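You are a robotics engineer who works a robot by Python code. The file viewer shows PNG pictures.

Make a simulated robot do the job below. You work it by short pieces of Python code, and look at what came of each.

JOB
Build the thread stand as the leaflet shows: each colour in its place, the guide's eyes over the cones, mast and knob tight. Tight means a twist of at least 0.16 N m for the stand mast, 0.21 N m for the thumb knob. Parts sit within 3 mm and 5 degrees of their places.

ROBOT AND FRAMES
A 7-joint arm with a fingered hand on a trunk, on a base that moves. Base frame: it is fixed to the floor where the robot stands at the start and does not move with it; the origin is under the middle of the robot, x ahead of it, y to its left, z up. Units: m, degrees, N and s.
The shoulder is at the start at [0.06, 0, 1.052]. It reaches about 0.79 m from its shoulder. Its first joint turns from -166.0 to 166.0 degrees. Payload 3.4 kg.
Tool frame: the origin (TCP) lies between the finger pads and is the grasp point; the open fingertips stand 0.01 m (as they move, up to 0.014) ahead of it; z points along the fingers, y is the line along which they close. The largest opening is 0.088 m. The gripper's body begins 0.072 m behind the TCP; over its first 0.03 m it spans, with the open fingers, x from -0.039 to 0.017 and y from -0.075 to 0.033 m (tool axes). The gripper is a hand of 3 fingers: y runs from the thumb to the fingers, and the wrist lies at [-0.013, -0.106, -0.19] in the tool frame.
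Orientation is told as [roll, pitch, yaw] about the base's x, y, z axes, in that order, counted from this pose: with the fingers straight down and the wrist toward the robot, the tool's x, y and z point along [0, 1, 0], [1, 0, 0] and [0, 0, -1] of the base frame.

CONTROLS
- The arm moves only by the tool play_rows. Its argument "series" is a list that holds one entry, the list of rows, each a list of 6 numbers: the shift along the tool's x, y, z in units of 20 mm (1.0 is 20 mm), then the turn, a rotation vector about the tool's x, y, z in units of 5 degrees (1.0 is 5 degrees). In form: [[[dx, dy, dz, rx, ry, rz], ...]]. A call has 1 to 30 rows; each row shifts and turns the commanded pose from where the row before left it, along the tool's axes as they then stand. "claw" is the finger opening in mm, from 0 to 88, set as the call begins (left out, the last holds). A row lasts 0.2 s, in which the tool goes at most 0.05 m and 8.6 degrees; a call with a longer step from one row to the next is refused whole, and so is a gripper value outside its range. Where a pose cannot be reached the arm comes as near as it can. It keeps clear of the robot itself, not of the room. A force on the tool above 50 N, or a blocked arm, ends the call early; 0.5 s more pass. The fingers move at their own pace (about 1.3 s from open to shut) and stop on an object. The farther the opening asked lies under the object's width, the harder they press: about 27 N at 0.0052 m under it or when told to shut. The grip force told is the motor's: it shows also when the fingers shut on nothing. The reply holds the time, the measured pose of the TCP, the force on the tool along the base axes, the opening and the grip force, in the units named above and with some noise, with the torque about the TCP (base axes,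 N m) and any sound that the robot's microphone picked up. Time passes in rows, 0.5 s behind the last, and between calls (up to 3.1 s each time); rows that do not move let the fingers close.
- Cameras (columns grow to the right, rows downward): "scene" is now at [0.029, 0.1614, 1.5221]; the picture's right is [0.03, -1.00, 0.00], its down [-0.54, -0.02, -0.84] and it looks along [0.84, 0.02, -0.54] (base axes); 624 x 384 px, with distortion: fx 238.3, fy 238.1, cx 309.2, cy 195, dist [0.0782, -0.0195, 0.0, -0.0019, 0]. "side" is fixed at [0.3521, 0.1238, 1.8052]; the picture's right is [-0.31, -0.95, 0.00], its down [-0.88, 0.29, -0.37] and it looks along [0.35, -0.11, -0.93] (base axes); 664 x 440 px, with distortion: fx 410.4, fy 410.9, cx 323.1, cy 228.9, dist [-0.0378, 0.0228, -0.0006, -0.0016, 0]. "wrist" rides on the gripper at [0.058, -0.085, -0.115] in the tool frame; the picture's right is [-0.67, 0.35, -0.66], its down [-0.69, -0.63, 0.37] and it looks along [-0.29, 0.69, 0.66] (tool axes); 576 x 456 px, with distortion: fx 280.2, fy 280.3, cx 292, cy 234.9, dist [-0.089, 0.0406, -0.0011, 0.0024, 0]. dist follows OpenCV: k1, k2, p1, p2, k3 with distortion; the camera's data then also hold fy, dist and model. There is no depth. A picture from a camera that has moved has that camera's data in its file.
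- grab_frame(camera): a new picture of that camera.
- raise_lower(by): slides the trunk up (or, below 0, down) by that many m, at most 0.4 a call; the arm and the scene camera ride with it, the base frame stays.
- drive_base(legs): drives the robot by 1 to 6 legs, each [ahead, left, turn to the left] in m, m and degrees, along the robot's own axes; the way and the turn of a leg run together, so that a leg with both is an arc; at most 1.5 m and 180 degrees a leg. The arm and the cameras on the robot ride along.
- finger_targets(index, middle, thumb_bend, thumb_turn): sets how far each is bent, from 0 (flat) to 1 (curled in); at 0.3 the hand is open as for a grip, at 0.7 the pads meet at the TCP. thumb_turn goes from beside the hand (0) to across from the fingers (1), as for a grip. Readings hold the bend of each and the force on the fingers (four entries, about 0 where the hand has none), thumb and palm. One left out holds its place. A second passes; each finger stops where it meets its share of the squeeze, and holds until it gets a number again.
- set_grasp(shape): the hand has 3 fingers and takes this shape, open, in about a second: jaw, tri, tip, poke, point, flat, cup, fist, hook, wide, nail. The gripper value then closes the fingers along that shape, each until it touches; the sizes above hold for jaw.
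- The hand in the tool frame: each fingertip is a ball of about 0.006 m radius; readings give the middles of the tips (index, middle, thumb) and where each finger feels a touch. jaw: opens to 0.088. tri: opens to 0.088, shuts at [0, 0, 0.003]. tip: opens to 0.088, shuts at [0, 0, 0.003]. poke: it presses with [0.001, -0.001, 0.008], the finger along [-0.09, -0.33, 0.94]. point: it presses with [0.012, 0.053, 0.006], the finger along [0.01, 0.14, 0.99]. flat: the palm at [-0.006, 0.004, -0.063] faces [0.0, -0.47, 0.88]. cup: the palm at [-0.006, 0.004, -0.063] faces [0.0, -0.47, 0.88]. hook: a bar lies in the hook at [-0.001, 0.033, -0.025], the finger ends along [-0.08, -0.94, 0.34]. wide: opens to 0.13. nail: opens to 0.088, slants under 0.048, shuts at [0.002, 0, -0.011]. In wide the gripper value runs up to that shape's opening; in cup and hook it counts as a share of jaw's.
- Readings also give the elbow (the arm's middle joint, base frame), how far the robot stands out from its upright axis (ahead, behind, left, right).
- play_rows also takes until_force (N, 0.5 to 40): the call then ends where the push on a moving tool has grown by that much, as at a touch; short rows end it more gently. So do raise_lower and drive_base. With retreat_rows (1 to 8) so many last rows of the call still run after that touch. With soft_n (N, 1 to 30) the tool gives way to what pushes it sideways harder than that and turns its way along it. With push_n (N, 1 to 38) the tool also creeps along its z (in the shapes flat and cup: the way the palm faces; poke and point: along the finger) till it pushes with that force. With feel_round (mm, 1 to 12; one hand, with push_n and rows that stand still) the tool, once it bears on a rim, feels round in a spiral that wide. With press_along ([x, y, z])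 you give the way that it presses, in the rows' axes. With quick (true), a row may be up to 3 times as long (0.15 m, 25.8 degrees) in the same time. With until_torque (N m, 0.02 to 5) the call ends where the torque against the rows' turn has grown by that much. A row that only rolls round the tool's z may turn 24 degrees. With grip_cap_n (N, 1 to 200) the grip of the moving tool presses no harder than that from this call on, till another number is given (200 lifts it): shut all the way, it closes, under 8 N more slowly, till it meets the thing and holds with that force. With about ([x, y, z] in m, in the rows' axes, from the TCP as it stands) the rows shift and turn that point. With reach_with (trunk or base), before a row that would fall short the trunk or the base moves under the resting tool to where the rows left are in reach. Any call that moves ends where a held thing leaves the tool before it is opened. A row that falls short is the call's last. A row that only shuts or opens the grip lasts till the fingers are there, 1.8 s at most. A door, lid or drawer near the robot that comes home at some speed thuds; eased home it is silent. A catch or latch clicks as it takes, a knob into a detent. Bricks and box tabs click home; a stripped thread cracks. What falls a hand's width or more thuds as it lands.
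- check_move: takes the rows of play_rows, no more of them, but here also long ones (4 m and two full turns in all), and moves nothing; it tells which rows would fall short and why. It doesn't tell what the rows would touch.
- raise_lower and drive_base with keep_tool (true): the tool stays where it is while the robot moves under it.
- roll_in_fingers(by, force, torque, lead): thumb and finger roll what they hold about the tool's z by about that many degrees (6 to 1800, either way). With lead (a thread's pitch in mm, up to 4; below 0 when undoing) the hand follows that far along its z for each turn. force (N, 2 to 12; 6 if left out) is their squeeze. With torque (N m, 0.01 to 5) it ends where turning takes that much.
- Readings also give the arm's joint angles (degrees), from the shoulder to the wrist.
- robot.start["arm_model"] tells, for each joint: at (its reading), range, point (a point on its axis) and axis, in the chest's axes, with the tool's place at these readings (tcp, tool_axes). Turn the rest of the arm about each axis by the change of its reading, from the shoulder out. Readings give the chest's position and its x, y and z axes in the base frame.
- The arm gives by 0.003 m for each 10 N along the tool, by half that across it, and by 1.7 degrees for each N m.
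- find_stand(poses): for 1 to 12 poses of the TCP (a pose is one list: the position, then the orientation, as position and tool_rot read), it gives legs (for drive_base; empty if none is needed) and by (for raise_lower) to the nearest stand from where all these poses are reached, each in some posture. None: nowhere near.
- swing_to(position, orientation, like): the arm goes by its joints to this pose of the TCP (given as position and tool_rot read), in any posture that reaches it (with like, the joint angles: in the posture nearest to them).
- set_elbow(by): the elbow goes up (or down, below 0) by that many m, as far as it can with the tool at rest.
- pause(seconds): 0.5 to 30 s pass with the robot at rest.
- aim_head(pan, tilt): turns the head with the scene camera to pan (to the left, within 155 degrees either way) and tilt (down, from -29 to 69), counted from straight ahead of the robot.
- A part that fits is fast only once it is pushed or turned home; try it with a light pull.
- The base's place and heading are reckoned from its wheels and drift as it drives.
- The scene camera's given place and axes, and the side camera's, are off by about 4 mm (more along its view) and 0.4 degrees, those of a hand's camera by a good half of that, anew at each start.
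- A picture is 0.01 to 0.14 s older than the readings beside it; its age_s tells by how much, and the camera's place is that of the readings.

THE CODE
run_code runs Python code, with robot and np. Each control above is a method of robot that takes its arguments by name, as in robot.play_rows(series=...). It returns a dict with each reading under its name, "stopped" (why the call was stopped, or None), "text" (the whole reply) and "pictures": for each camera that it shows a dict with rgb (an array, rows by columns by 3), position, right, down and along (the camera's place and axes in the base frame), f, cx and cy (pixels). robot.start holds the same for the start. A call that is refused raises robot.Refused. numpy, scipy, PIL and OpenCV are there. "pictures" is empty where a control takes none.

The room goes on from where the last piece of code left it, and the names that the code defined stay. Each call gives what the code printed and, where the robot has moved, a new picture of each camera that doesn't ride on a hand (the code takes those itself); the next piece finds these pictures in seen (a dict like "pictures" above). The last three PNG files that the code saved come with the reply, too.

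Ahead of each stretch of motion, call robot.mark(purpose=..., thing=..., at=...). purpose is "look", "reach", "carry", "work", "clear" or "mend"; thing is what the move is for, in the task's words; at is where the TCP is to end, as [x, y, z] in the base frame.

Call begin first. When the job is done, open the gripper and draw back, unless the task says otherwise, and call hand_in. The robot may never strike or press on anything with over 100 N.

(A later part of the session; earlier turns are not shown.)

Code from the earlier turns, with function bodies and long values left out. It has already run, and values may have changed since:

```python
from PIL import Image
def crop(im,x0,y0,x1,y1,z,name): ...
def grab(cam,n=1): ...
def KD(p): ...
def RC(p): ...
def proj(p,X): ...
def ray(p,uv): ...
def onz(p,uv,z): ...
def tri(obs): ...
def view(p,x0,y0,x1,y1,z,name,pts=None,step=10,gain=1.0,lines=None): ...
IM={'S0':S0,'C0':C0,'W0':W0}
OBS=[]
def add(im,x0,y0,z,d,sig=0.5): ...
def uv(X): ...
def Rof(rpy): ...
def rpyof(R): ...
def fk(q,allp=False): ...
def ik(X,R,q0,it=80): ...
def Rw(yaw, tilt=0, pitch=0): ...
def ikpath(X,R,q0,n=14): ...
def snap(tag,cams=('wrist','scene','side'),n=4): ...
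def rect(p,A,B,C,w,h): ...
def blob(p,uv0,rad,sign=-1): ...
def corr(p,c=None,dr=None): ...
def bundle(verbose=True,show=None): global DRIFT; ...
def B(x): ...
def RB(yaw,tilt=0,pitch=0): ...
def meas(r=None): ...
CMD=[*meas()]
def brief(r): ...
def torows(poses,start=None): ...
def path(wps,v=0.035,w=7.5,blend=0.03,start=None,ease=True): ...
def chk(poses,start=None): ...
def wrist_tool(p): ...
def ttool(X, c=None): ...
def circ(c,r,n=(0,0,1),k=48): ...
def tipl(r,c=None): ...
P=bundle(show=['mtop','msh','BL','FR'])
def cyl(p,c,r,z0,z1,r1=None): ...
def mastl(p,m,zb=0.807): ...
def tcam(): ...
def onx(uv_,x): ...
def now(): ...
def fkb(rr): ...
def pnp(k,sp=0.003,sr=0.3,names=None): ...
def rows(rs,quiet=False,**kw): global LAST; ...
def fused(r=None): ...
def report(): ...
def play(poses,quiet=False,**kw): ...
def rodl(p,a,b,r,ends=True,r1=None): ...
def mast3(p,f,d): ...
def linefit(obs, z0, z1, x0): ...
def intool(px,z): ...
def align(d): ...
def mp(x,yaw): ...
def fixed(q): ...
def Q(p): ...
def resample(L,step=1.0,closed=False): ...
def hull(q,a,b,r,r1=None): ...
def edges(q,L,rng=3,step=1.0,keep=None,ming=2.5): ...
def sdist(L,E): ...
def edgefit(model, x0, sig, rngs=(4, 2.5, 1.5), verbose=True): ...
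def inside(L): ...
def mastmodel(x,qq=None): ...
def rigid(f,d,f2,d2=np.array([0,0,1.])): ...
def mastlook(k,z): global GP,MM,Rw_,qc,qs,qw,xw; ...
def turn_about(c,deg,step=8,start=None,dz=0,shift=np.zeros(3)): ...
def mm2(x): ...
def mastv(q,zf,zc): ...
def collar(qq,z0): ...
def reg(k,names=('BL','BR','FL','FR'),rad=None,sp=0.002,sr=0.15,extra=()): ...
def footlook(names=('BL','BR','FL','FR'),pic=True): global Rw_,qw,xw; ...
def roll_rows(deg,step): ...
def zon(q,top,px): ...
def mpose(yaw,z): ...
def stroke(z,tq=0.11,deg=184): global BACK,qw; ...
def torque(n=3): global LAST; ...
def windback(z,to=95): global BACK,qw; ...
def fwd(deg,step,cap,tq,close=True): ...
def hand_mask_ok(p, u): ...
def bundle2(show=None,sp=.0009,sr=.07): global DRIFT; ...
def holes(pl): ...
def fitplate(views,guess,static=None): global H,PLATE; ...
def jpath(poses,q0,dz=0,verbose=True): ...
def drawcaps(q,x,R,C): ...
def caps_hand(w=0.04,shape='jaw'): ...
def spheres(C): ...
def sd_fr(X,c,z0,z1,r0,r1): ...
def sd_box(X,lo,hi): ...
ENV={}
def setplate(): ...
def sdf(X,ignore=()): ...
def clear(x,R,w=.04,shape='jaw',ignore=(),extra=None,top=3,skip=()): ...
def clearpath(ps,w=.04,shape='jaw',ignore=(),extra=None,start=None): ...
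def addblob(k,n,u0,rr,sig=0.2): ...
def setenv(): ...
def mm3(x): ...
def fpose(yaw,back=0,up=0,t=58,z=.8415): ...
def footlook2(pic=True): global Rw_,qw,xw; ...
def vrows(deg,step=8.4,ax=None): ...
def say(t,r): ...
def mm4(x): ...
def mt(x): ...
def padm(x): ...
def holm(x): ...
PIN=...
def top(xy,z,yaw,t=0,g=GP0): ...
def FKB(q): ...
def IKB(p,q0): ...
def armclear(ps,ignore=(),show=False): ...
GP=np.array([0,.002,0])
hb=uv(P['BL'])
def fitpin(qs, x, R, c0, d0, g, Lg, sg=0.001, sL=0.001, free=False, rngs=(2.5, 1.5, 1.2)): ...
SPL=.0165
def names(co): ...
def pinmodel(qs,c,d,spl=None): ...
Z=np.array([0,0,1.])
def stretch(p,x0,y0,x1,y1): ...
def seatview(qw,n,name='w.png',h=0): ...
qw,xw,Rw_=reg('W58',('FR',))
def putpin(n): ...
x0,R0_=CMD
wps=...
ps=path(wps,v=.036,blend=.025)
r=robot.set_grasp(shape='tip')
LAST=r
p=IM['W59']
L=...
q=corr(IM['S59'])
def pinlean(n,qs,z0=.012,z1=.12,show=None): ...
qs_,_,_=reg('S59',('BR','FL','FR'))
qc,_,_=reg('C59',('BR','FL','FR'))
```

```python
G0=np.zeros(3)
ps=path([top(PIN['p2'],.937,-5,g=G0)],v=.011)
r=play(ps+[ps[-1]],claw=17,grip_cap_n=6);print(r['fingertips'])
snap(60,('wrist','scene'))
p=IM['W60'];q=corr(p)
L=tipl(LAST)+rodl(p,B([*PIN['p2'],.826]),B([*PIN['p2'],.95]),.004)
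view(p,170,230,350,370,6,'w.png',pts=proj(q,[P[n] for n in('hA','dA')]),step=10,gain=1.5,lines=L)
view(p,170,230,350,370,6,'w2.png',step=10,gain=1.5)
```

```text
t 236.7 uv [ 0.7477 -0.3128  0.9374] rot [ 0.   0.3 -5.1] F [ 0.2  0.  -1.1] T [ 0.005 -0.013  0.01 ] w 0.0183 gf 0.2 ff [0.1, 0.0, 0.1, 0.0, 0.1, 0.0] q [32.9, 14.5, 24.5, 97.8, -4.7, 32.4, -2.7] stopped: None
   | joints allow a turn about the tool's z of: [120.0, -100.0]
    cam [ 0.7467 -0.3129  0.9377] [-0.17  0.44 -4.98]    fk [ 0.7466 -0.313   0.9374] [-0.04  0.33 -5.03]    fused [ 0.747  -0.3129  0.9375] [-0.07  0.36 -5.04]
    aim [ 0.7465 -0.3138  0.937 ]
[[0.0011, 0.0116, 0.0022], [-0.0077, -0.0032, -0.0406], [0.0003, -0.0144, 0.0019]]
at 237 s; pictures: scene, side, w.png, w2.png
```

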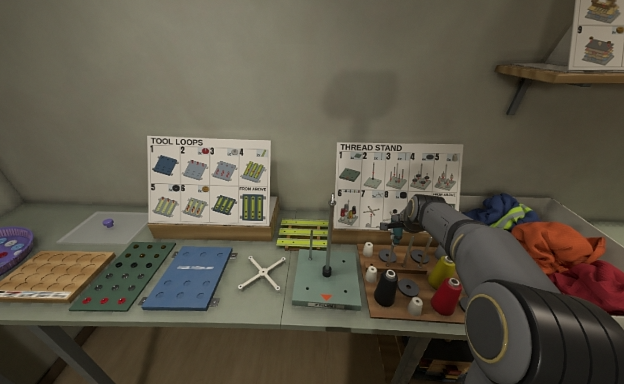

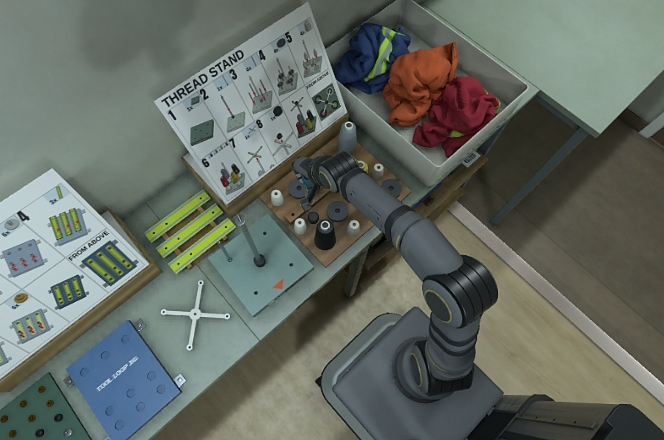

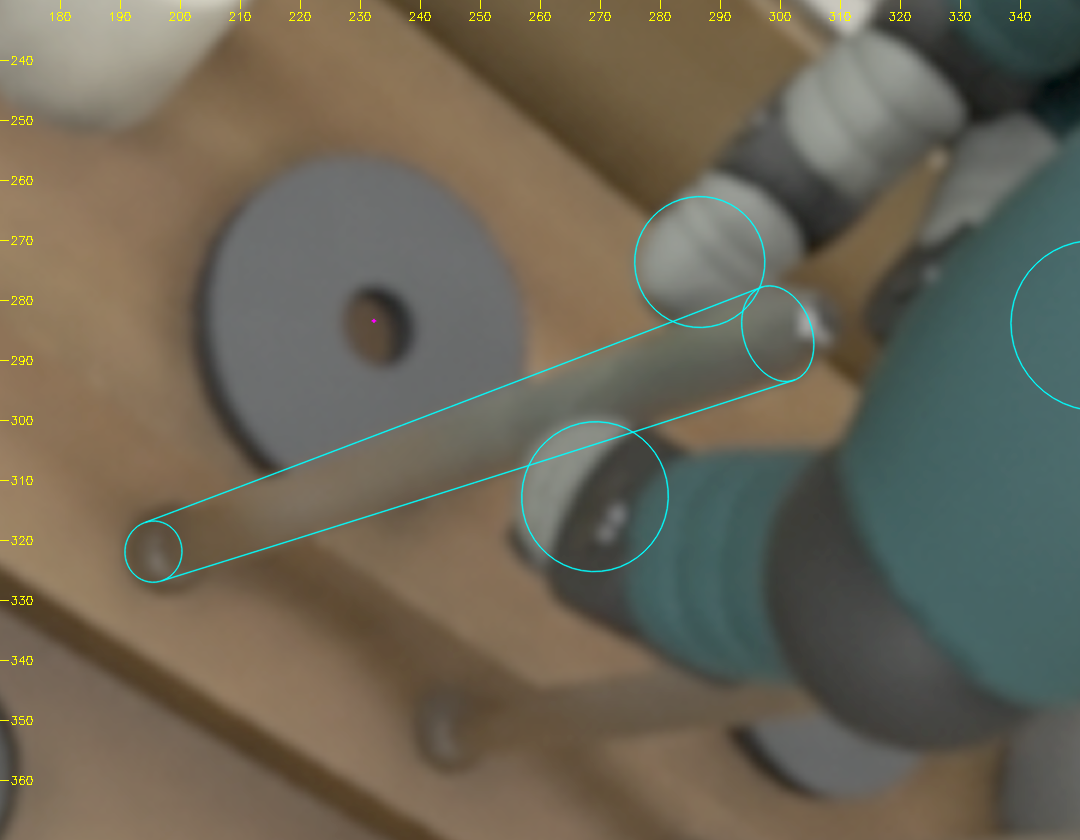

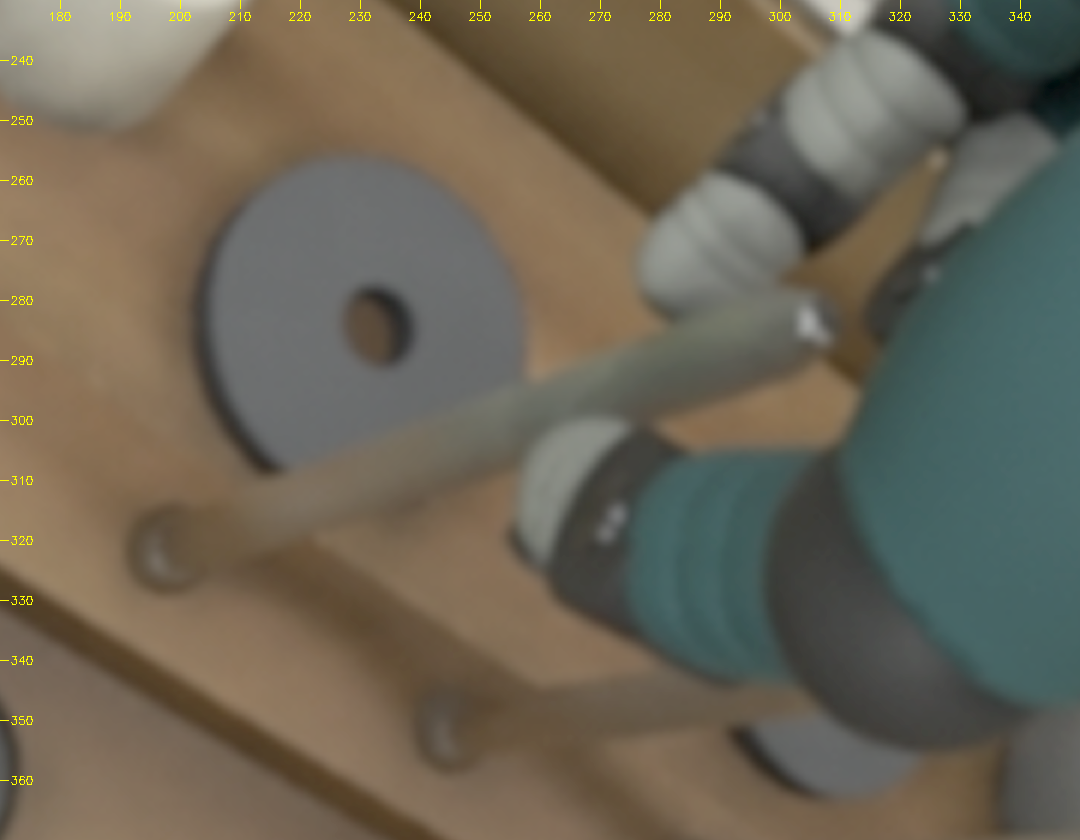

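```python
def pinx_in_tool(k,n):
    # sideways offset of a standing rack pin in the tool frame at the fingertip level, from its two edges
    p=IM[k];q=fixed(corr(p));x,R=wrist_tool(p)
    los=B([*PIN[n],0])-q['position'];los[2]=0;los/=np.linalg.norm(los);nn=np.cross(Z,los)
    tips=[proj(q,x+R@np.array(t))[0] for t in LAST['fingertips']]
    keep=lambda u: np.linalg.norm(u-tips[2])>19 and np.linalg.norm(u-tips[0])>15
    def model(e):
        a=B([*PIN[n],0])+nn*e[0]
        return [(q,L,keep,1) for L in rodl(q,a+[0,0,x[2]-.06],a+[0,0,x[2]+.008],.004+e[1],ends=False)]
    e,E=edgefit(model,[0,0],[.003,.0003],rngs=(3.5,2,1.5),verbose=False)
    o=R.T@(B([*PIN[n],x[2]-.002])+nn*e[0]-x)
    print('pin in tool',(o*1000).round(1),'shift',(e*1000).round(2),[len(a) for a in E]);return o
o=pinx_in_tool('W60','p2')
r=rows([[(o[0]-.0006)/.02,(o[1]+.001)/.02,0,0,0,0]],quiet=True)
snap(61,('wrist',));o=pinx_in_tool('W61','p2')
if abs(o[0]-.0006)<.0009:
    r=rows([[0]*6]*3,claw=0,grip_cap_n=6);print(r['fingertips'],r.get('touch'))
    snap(62,('wrist',))
    p=IM['W62'];q=corr(p)
    view(p,170,230,350,370,6,'w.png',step=10,gain=1.5,lines=tipl(LAST)+rodl(p,B([*PIN['p2'],.826]),B([*PIN['p2'],.95]),.004))
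```

```text
pin in tool [-1.  -0.2  2. ] shift [-0.15 -0.15] [45, 24]
pin in tool [ 0.3 -1.2  2. ] shift [ 0.18 -0.16] [56, 28]
t 239.2 uv [ 0.748  -0.3142  0.9371] rot [ 0.1  0.3 -5.1] F [-0.3  0.   1.4] T [-0.008 -0.018  0.01 ] w 0.0001 gf 5.9 ff [6.2, 0.0, 0.0, 0.0, 6.3, 0.1] q [33.0, 14.8, 24.5, 97.5, -4.7, 32.5, -2.9] stopped: None
   | mean force: [0.01, 0.01, 0.18]
   | touch: [[0.0004, 0.0035, 0.004], -, [-0.0012, -0.004, 0.0024]]
   | joints allow a turn about the tool's z of: [120.0, -100.0]
    cam [ 0.7479 -0.3141  0.9381] [-0.12  0.35 -4.91]    fk [ 0.7474 -0.3143  0.937 ] [-0.04  0.4  -5.  ]    fused [ 0.7478 -0.3142  0.9374] [-0.02  0.35 -5.01]
[[0.0023, 0.006, 0.0041], [-0.0081, -0.0036, -0.0466], [-0.0002, -0.0089, 0.0025]] [[0.0004, 0.0035, 0.004], None, [-0.0012, -0.004, 0.0024]]
at 239 s; pictures: scene, side, w.png
```

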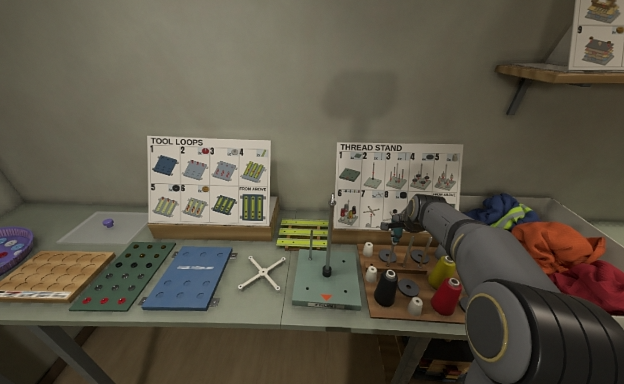

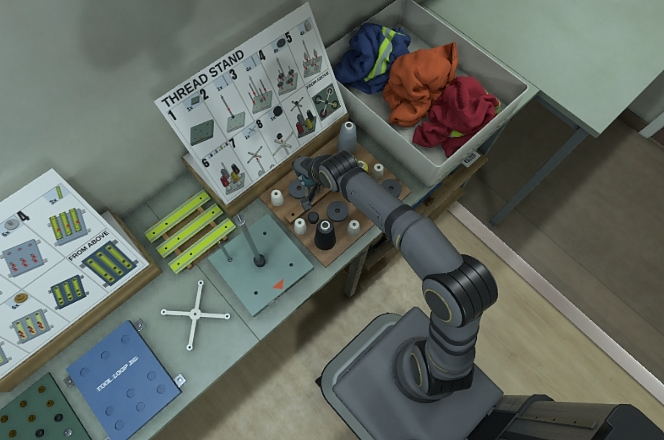

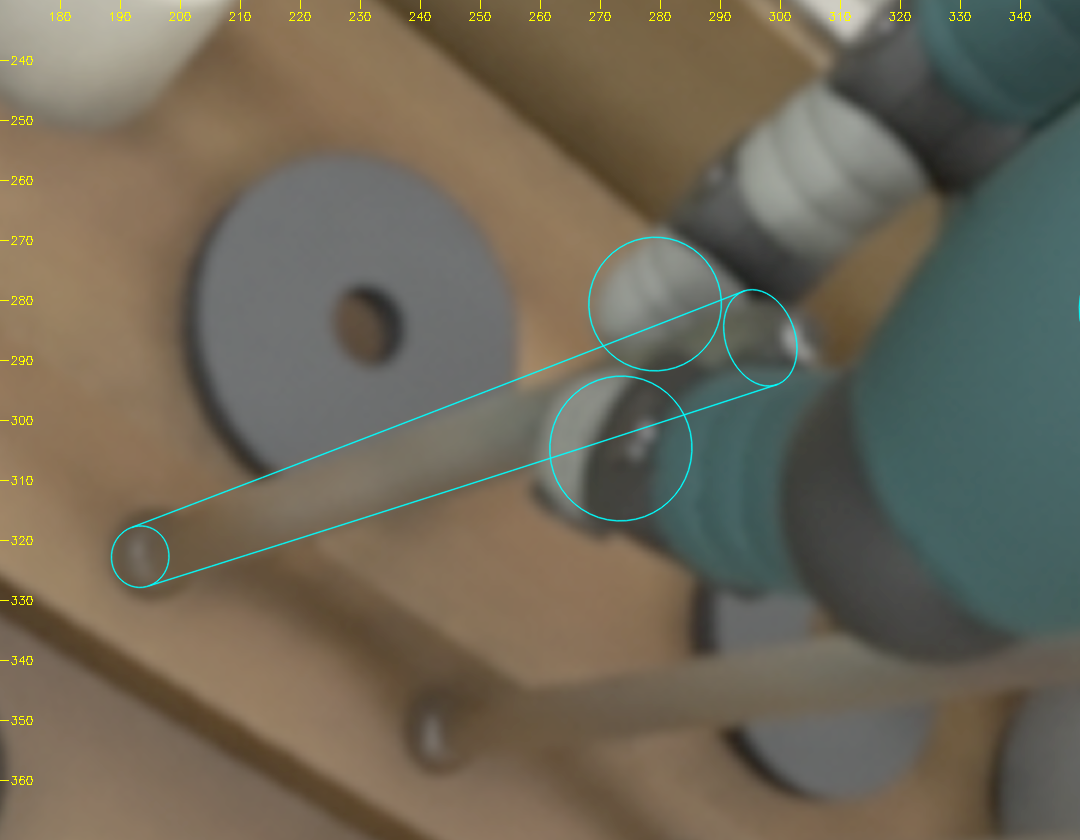

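```python
r=robot.pause(seconds=3);LAST=r;print(r['fingertips'],r.get('touch'),r['finger forces'],r['mean force'])
snap(63,('wrist',))
a=view(IM['W62'],250,260,320,320,9,None,step=10,gain=1.5);b=view(IM['W63'],250,260,320,320,9,None,step=10,gain=1.5)
Image.fromarray(np.hstack([a,b])).save('w.png')
```

```text
[[0.0023, 0.006, 0.0041], [-0.0088, -0.0013, -0.0494], [0.0011, -0.0086, 0.0027]] [[-0.0007, 0.0032, 0.0038], None, [-0.0001, -0.0042, 0.0036]] [6.4, 0.0, 0.0, 0.1, 6.4, 0.0] [-0.14, 0.17, 0.05]
at 242 s; pictures: scene, side, w.png
```

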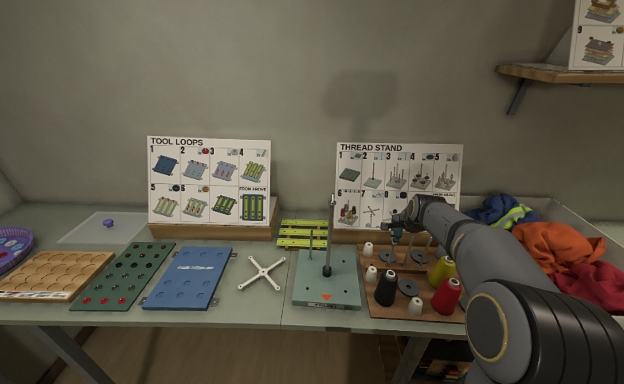

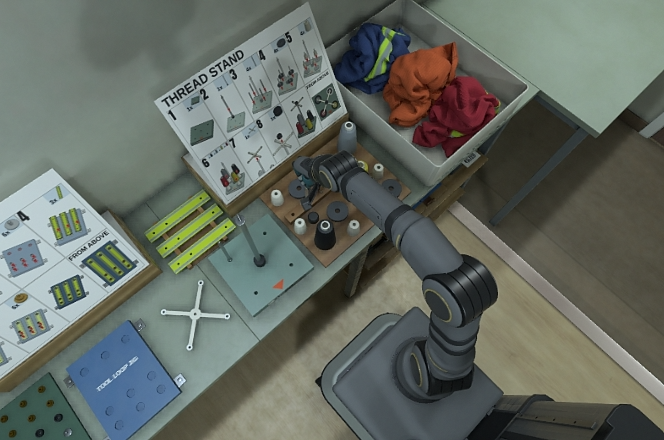

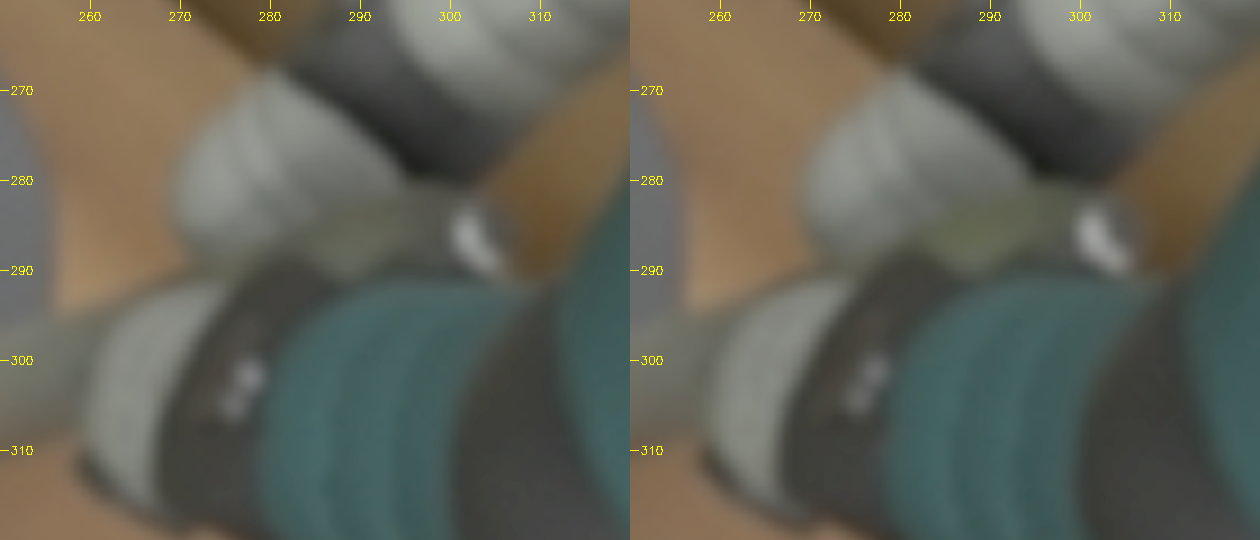

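```python
del ENV['p2']
GP=np.array([-.0005,-.0003,0]);pinx=[(np.array([0,0,-.017]),np.array([0,0,.129]),.005,'pin')]
x0,R0_=CMD
hb=uv(P['FL'])
wps=[(x0+[0,0,.058],R0_),top([.725,-.245],1.0,-8,g=GP),top([.655,-.185],.995,-10,g=GP),top([.632,-.12],.985,-12,g=GP),top(hb,.972,-15,g=GP),top(hb,.960,-15,g=GP)]
ps=path(wps,v=.026,blend=.022)
print(len(ps));clearpath(ps,w=.004,shape='tip',extra=pinx,ignore=('rack','plate','tray','table'));armclear(ps)
robot.mark(purpose='carry',thing='second spool pin',at=[float(a) for a in top(hb,.937,-15,g=GP)[0]])
r=play(ps);print(r['fingertips'],r.get('touch'))
snap(64)
qw,xw,Rw_=reg('W64',('BR',))
qs_,_,_=reg('S64',('BR',));qc,_,_=reg('C64',('BR',))
def pinviews(n,h,qs):
    out=[]
    for q in qs:
        u=proj(q,P[n]+[0,0,.03])[0];w=max(16,np.abs(proj(q,P[n])[0]-u).max()*2.2)
        out.append(view(stretch(q,max(u[0]-w,0),max(u[1]-w,0),u[0]+w,u[1]+w),u[0]-w,u[1]-w,u[0]+w,u[1]+w,260/w,None,gain=1.1,step=5 if w<30 else 10,lines=h)[:500,:500] if isinstance(h,list) and False else
          view(q,u[0]-w,u[1]-w,u[0]+w,u[1]+w,260/w,None,gain=1.3,step=5 if w<30 else 10,lines=[m[1] for m in pinmodel([(q,1,.06)],*h)])[:500,:500])
    Image.fromarray(np.hstack(out)).save('w.png')
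pinviews('FL',(xw+Rw_@(GP+[0,0,.1114]),-Rw_[:,2]),[qw,qs_,qc])
```

```text
16
clearance [(17.1, 'mast', 'fing', 12), (17.7, 'hB', 'pin', 5), (20.3, 'dA', 'pin', 0), (35.2, 'p3', 'mid', 0), (36.5, 'collar', 'palm', 11)]
forearm [(122, 'mast', 15), (124, 'collar', 15), (241, 'pinBL', 15)] j6 34.0 51.0 end [-33.   2.   0. 107. -36.  50.  67.] maxstep 17.0
t 246.2 uv [ 0.653  -0.0611  0.962 ] rot [  0.1   0.  -15.2] F [ 0.2  0.1 -0.1] T [-0.013 -0.005 -0.01 ] w 0.0002 gf 6.5 ff [6.3, 0.0, 0.0, 0.0, 6.4, 0.2] q [22.4, 4.7, 57.5, 106.4, -40.8, 52.1, 69.9] stopped: None
   | touch: [[0.0, 0.0027, 0.0042], -, [0.0006, -0.0048, 0.0029]]
   | joints allow a turn about the tool's z of: [80.0, -170.0]
    cam [ 0.6523 -0.0613  0.962 ] [  0.02  -0.11 -15.01]    fk [ 0.654  -0.0612  0.9623] [  0.23  -0.03 -15.11]    fused [ 0.6531 -0.0612  0.9621] [  0.12  -0.05 -15.11]
    aim [ 0.6518 -0.0626  0.96  ]
[[0.0005, 0.0064, 0.0044], [-0.0088, -0.0013, -0.0494], [0.0011, -0.0086, 0.0027]] [[0.0, 0.0027, 0.0042], None, [0.0006, -0.0048, 0.0029]]
W64 shift mm [-2.5889 -0.322  -1.5539] rot [ 0.0216  0.0884 -0.0543] res [-0.1  0.2]
  tool [ 0.6495 -0.0616  0.9604] [  0.0219  -0.0197 -15.0631]
S64 shift mm [ 0.0233 -0.0077  0.0101] rot [-0.0009 -0.0026  0.    ] res [-0. -0.]
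  tool [ 0.3978 -0.0469  1.6538] [ 34.5774  24.5298 -64.7133]
C64 shift mm [4.1979 6.191  2.6057] rot [ 0.3439 -0.3887  0.3694] res [-1.  -0.7]
  tool [ 0.3385 -0.0592  1.3298] [ 47.9587  -8.9693 -18.3579]
at 246 s; pictures: scene, side, w.png
```

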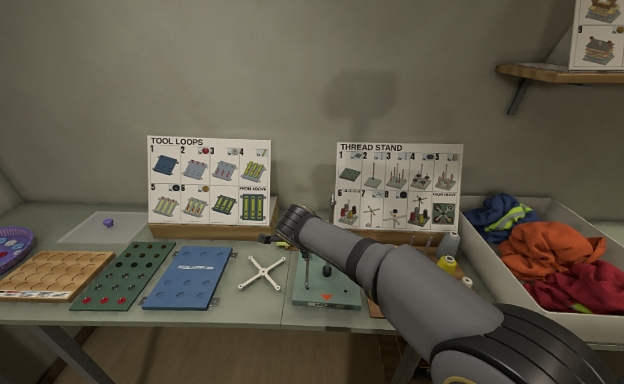

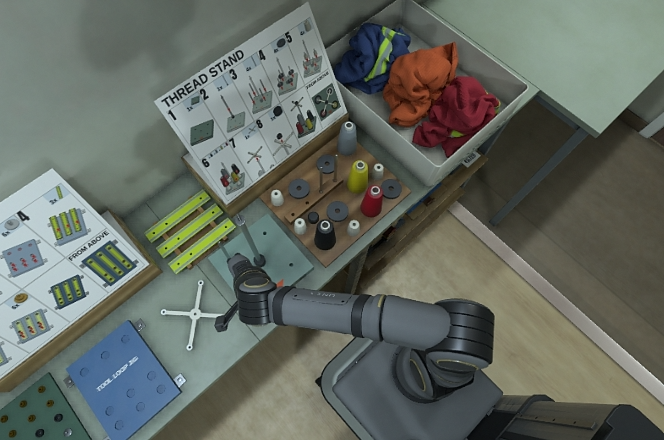

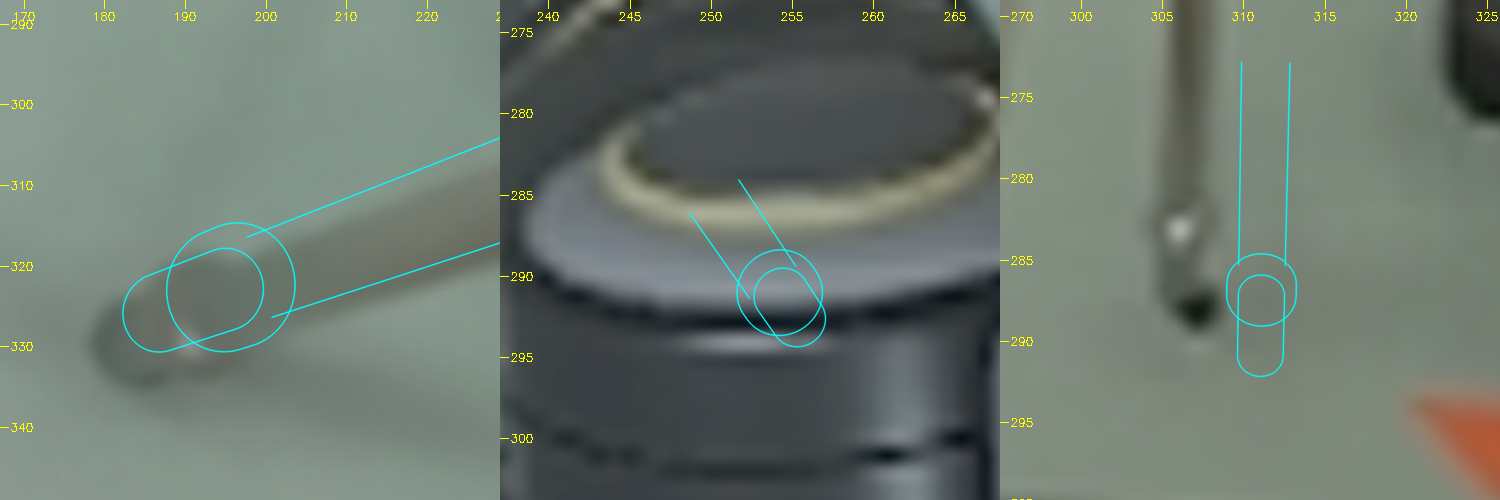

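```python
q=corr(IM['W64'])
view(IM['W64'],0,0,576,456,2,'w2.png',step=50,gain=1.3,pts=proj(q,[P[n] for n in('FR','BR','FL','BL','hB','gB','gR','g0')]))
view(stretch(IM['W64'],165,305,215,345),160,300,220,350,16,'w.png',step=5,lines=[proj(q,circ(P['FL'],.0045))])
q=corr(IM['C64'])
view(IM['C64'],280,240,370,310,11,'c.png',step=10,gain=1.3,pts=proj(q,[P[n] for n in('FR','BR','FL','BL','gB','gR')]))
```

```text
at 246 s; pictures: w2.png, w.png, c.png
```

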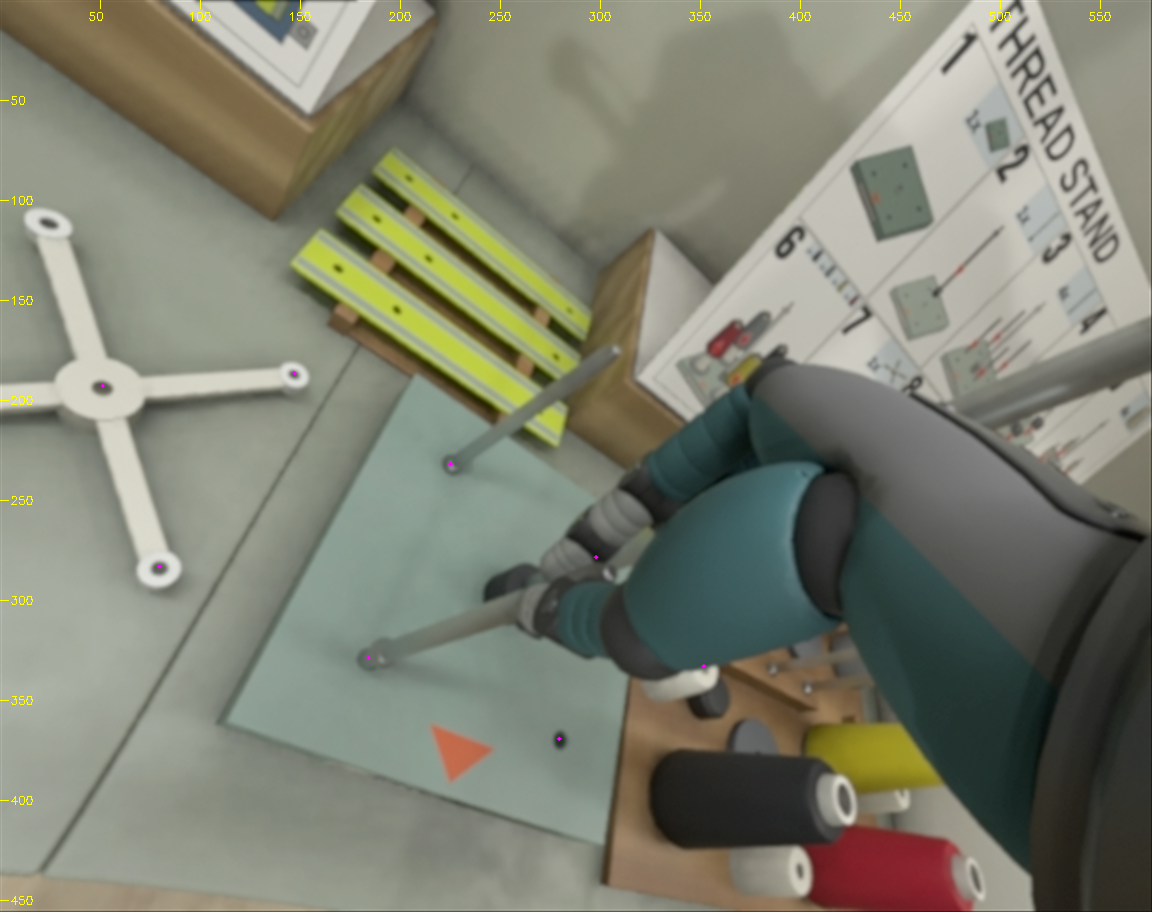

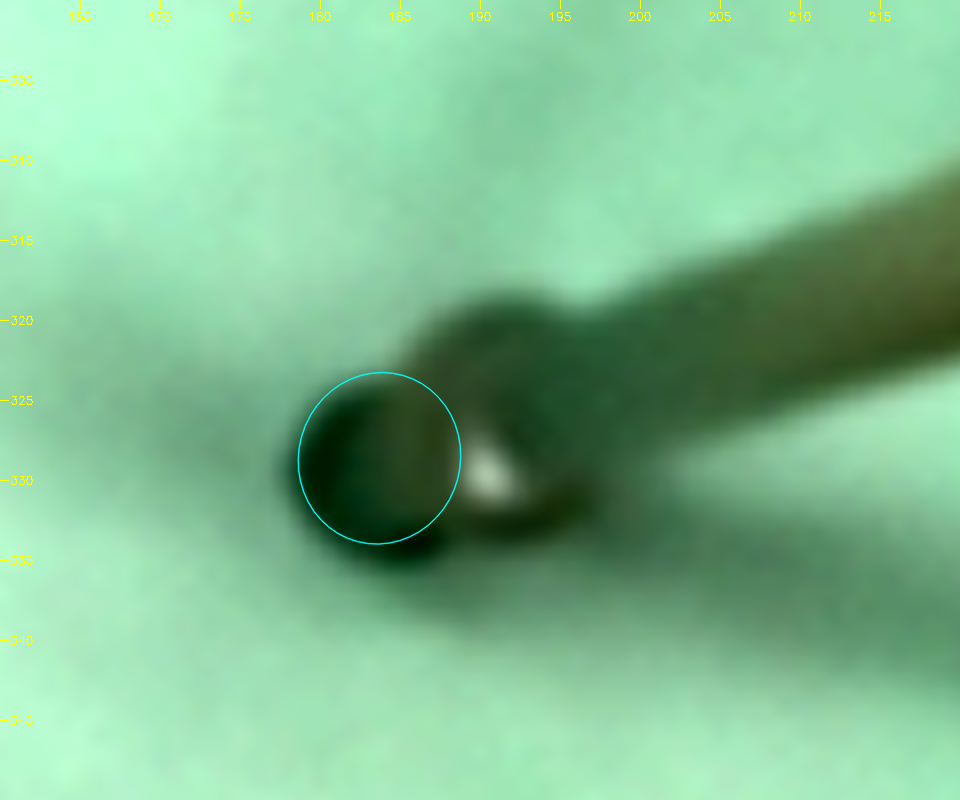

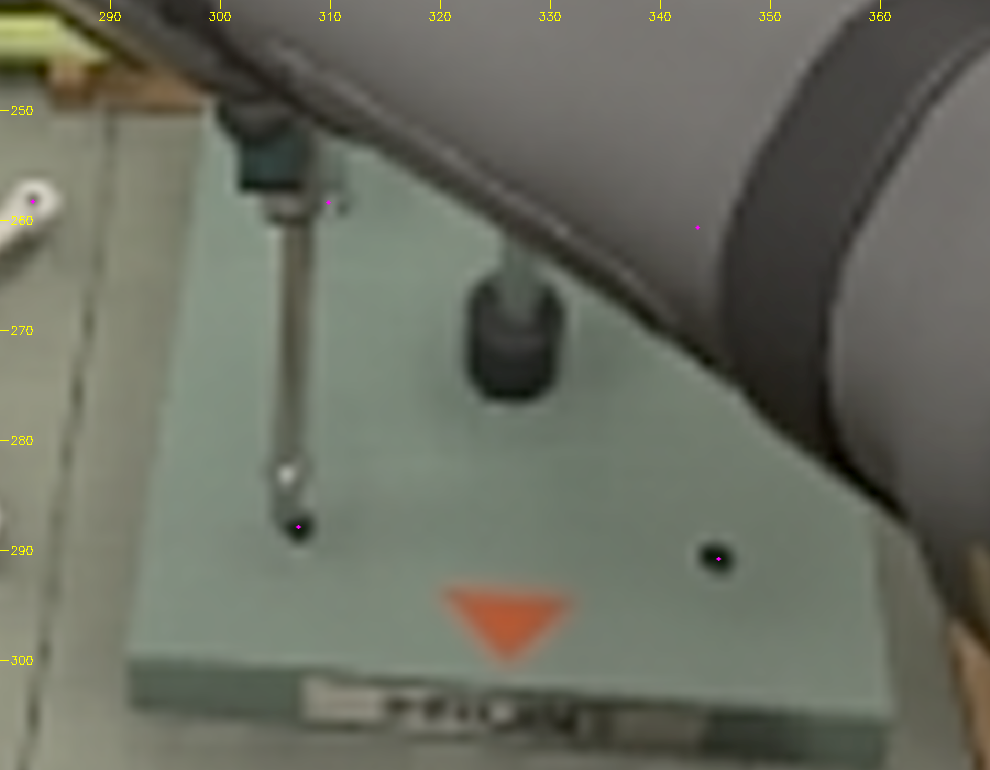

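```python
HR={'BL':.0045,'BR':.0045,'FL':.0045,'FR':.0045,'g0':.0035,'gB':.003,'gR':.003,'gF':.003,'gL':.003,'hA':.0045,'hB':.0045,'hC':.0045,'hD':.0045}
def reg2(k,names,sp=.0012,sr=.12,quiet=False):
    p=IM[k];q=corr(p);OBS[:]=[o for o in OBS if o[0]!=k]
    for n in names:
        u0=proj(q,P[n])[0];dist=np.linalg.norm(P[n]-q['position']);rr=max(2.6,HR[n]/dist*q['f']*1.25+1.2)
        if not(rr+2<u0[0]<q['rgb'].shape[1]-rr-2 and rr+2<u0[1]<q['rgb'].shape[0]-rr-2): continue
        u=blob(p,u0,rr)
        if np.linalg.norm(u-u0)<(3.5 if p['cam']=='wrist' else 1): OBS.append((k,n,u,.2 if n[0] in 'BF' else .45))
        else: print('skip',n,u-u0)
    if not [o for o in OBS if o[0]==k]: x,R=wrist_tool(p);return fixed(q),x,R
    q,x,R=pnp(k,sp=sp,sr=sr);return fixed(q),x,R
qw,xw,Rw_=reg2('W64',('FR','gB','gR','g0'))
qc,_,_=reg2('C64',('FR',))
g=np.array([0.,-.0008,.003]);G=xw+Rw_@g
c0=G-[0,0,.1085];qs=[(qw,1,.08),(qc,1.5,.08)]
def nearhole(q,n): 
    u=proj(q,P[n])[0];r_=.0045/np.linalg.norm(P[n]-q['position'])*q['f']+1.5
    return lambda p:np.linalg.norm(p-u)>r_
_pm=pinmodel
def pinmodelH(n):
    def f(qs,c,d,spl=None):
        return [(m[0],m[1],(lambda p,a=m[2],b=nearhole(m[0],n):a(p) and b(p)),m[3]) for m in _pm(qs,c,d,spl)]
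    return f
pinmodel=pinmodelH('FL')
c,d,s=fitpin(qs,xw,Rw_,c0+B([-.002,.002,0]),Z,g,.1085,sg=.0007,sL=.0008,rngs=(4,2.5,1.5))
print('hole',uv(P['FL']))
pinviews('FL',(c,d),[qw,qc])
e=pinlean('BL',[(qs_,1),(qw,1)],show='s.png')
```

```text
W64 shift mm [ 0.7185  0.2682 -0.2581] rot [ 0.0477 -0.0373 -0.0464] res [-0.2  0.   0.2  0.1 -0.   0.1  0.2 -0.4]
  tool [ 0.653  -0.061   0.9618] [  0.0798  -0.1343 -15.0554]
C64 shift mm [-0.0291 -0.2009  0.011 ] rot [-0.0215  0.0023 -0.0156] res [0.1 0. ]
  tool [ 0.3336 -0.067   1.3264] [ 47.4825  -8.7146 -18.6696]
collar [ 0.6494 -0.06    0.8498] tip [ 0.649  -0.0596  0.8333] lean(work) deg [ 1.22 -1.35] spigot 0.0165 Lg 0.109 grip off [-1.9 -0.1  0. ]
   in tool: tip [ 0.0001 -0.0045  0.1284] dir [ 0.016 -0.029  0.999]
hole [ 0.6513 -0.063   0.825 ]
BL lean deg [-0.07 -1.39] top off mm [-0.2 -3.3]
at 246 s; pictures: w.png, s.png
```

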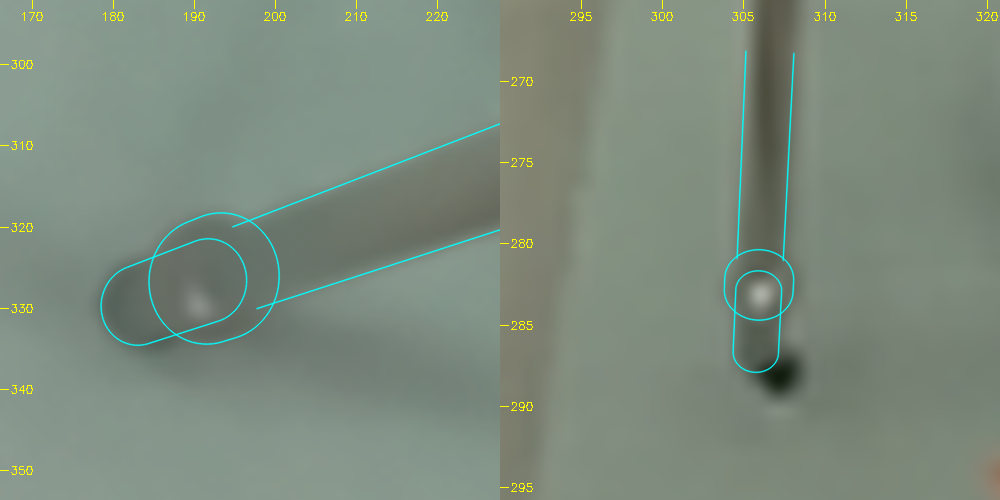

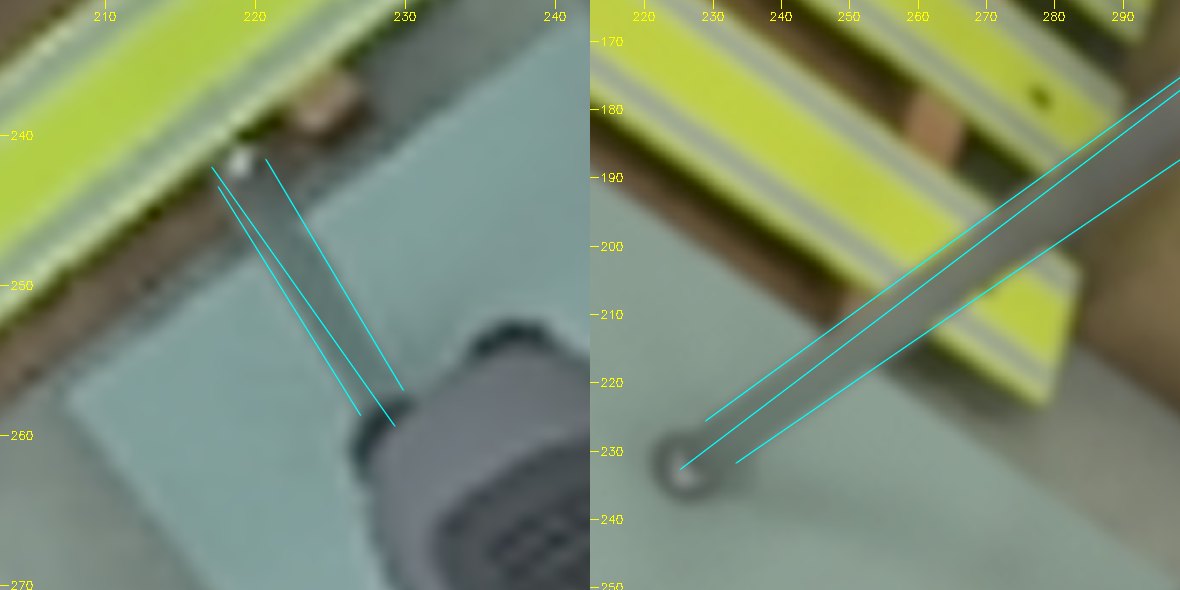

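```python
def over(n,c,d,h=.002):
    F=rigid(c-d*SPL,d,P[n]+[0,0,h]);goal=F(xw,Rw_);CMD[:]=xw,Rw_
    return play(path([goal],v=.006,w=2,ease=False))
r=over('FL',c,d);print(r['fingertips'],r.get('touch'))
snap(65,('wrist','scene'))
qw,xw,Rw_=reg2('W65',('FR','gB','gR','g0'))
qc,_,_=reg2('C65',('FR',))
qs=[(qw,1,.08),(qc,1.5,.08)];g=np.array([-.0012,-.0008,.003])
c,d,s=fitpin(qs,xw,Rw_,P['FL']+[0,0,.002+SPL],Z,g,.109,sg=.0007,sL=.0006,rngs=(3,2,1.5))
print('hole',uv(P['FL']))
pinviews('FL',(c,d),[qw,qc])
```

```text
t 247.0 uv [ 0.6498 -0.0621  0.9551] rot [ -0.6  -1.4 -15.2] F [-0.  -0.3  0.1] T [0.013 0.005 0.01 ] w 0.0001 gf 6.0 ff [6.2, 0.1, 0.0, 0.0, 6.6, 0.0] q [21.6, 4.3, 57.3, 108.4, -43.6, 51.3, 72.8] stopped: None
   | touch: [[0.0007, 0.0021, 0.0039], -, [0.0001, -0.0054, 0.0027]]
   | joints allow a turn about the tool's z of: [90.0, -170.0]
    cam [ 0.6512 -0.0621  0.9543] [ -0.59  -1.47 -15.06]    fk [ 0.6521 -0.0629  0.9557] [ -0.62  -1.51 -15.24]    fused [ 0.651  -0.0623  0.9551] [ -0.6   -1.46 -15.17]
    aim [ 0.6526 -0.0613  0.9555]
[[0.0005, 0.0064, 0.0044], [-0.0088, -0.0013, -0.0494], [0.0011, -0.0086, 0.0027]] [[0.0007, 0.0021, 0.0039], None, [0.0001, -0.0054, 0.0027]]
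W65 shift mm [ 0.0967 -0.0745  0.7798] rot [-0.0177 -0.0132 -0.0262] res [ 0.1  0.1 -0.   0.1 -0.3 -0.   0.2 -0.2]
  tool [ 0.6513 -0.0622  0.9552] [ -0.6045  -1.486  -15.0856]
C65 shift mm [-0.0321 -0.1817  0.0059] rot [-0.0194  0.003  -0.0142] res [0.1 0. ]
  tool [ 0.3335 -0.0671  1.3265] [ 47.4873  -8.7182 -18.6697]
collar [ 0.649  -0.0621  0.843 ] tip [ 0.6489 -0.0618  0.8265] lean(work) deg [ 0.51 -0.96] spigot 0.0165 Lg 0.1091 grip off [-0.8 -0.1  0. ]
   in tool: tip [ 0.0011 -0.0057  0.1285] dir [ 0.024 -0.039  0.999]
hole [ 0.6513 -0.063   0.825 ]
at 247 s; pictures: scene, side, w.png
```

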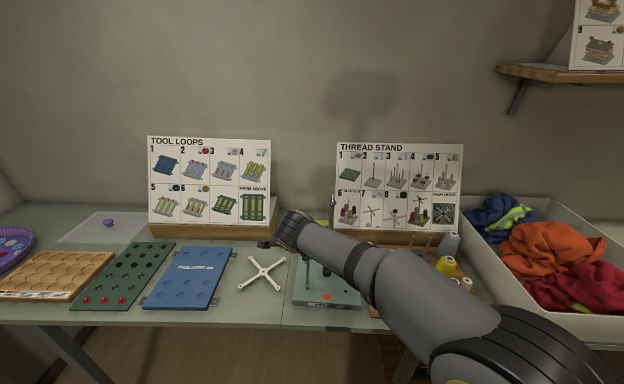

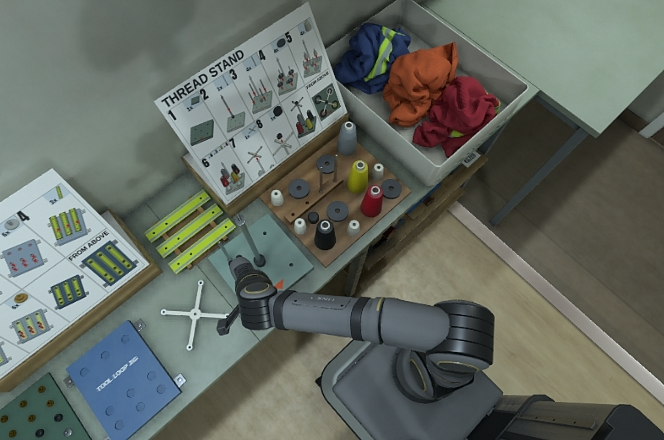

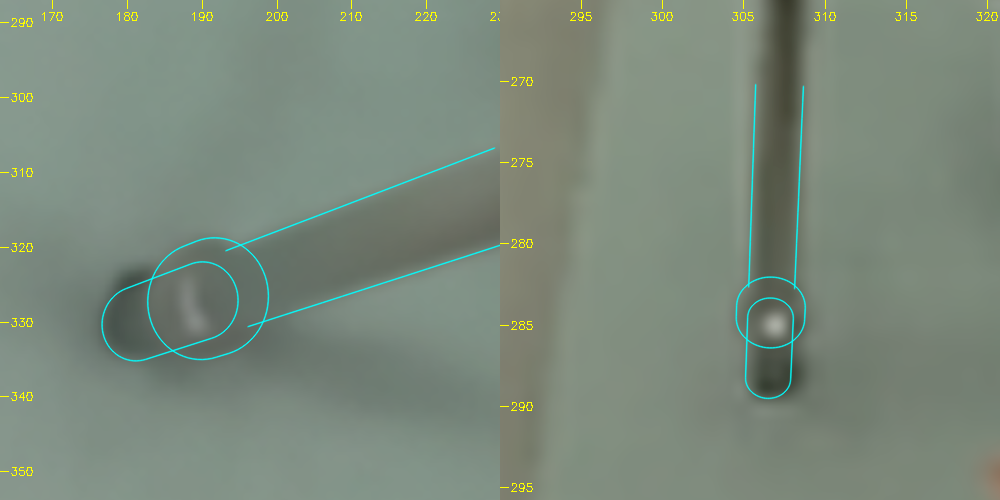

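```python
def shiftover(n,c,d,h=.001):
    CMD[:]=xw,Rw_
    return play([(xw+P[n]+[0,0,h]-(c-d*SPL),Rw_)])
r=shiftover('FL',c,d);print(r['fingertips'],r.get('touch'))
snap(66,('wrist','scene'))
qw,xw,Rw_=reg2('W66',('FR','gB','gR','g0'))
qc,_,_=reg2('C66',('FR',))
qs=[(qw,1,.08),(qc,1.5,.08)]
c,d,s=fitpin(qs,xw,Rw_,P['FL']+[0,0,.001+SPL],Z,g,.109,sg=.0007,sL=.0006,rngs=(3,2,1.5))
print('hole',uv(P['FL']))
pinviews('FL',(c,d),[qw,qc])
```

```text
t 247.6 uv [ 0.653  -0.0615  0.9548] rot [ -0.6  -1.4 -15.2] F [-0.1 -0.8  1.9] T [-0.001  0.022  0.   ] w 0.0001 gf 6.3 ff [6.5, 0.1, 0.1, 0.0, 6.8, 0.1] q [21.5, 4.9, 57.2, 108.1, -44.1, 51.3, 72.9] stopped: None
   | touch: [[0.0002, 0.003, 0.0041], -, [0.0, -0.0041, 0.0029]]
   | joints allow a turn about the tool's z of: [90.0, -170.0]
    cam [ 0.654  -0.0629  0.9532] [ -0.63  -1.48 -15.04]    fk [ 0.6541 -0.0631  0.9553] [ -0.55  -1.48 -15.16]    fused [ 0.6537 -0.0625  0.9544] [ -0.59  -1.45 -15.14]
    aim [ 0.6537 -0.0634  0.9546]
[[0.0005, 0.0064, 0.0044], [-0.0088, -0.0013, -0.0494], [-0.0001, -0.0087, 0.0029]] [[0.0002, 0.003, 0.0041], None, [0.0, -0.0041, 0.0029]]
W66 shift mm [-0.4095  0.0467  1.3457] rot [-0.0011 -0.0073 -0.0725] res [ 0.1  0.3 -0.1  0.  -0.  -0.1  0.1 -0.4]
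  tool [ 0.6535 -0.063   0.9546] [ -0.6299  -1.4921 -15.116 ]
C66 shift mm [-0.0132 -0.1446  0.0134] rot [-0.0156  0.0004 -0.0111] res [ 0.1 -0. ]
  tool [ 0.3334 -0.0671  1.3265] [ 47.4983  -8.7223 -18.6697]
collar [ 0.6494 -0.0623  0.8425] tip [ 0.649  -0.0619  0.826 ] lean(work) deg [ 1.45 -1.23] spigot 0.0165 Lg 0.1091 grip off [-0.7 -0.1  0. ]
   in tool: tip [ 0.0012 -0.008   0.1284] dir [ 0.025 -0.056  0.998]
hole [ 0.6513 -0.063   0.825 ]
at 248 s; pictures: scene, side, w.png
```

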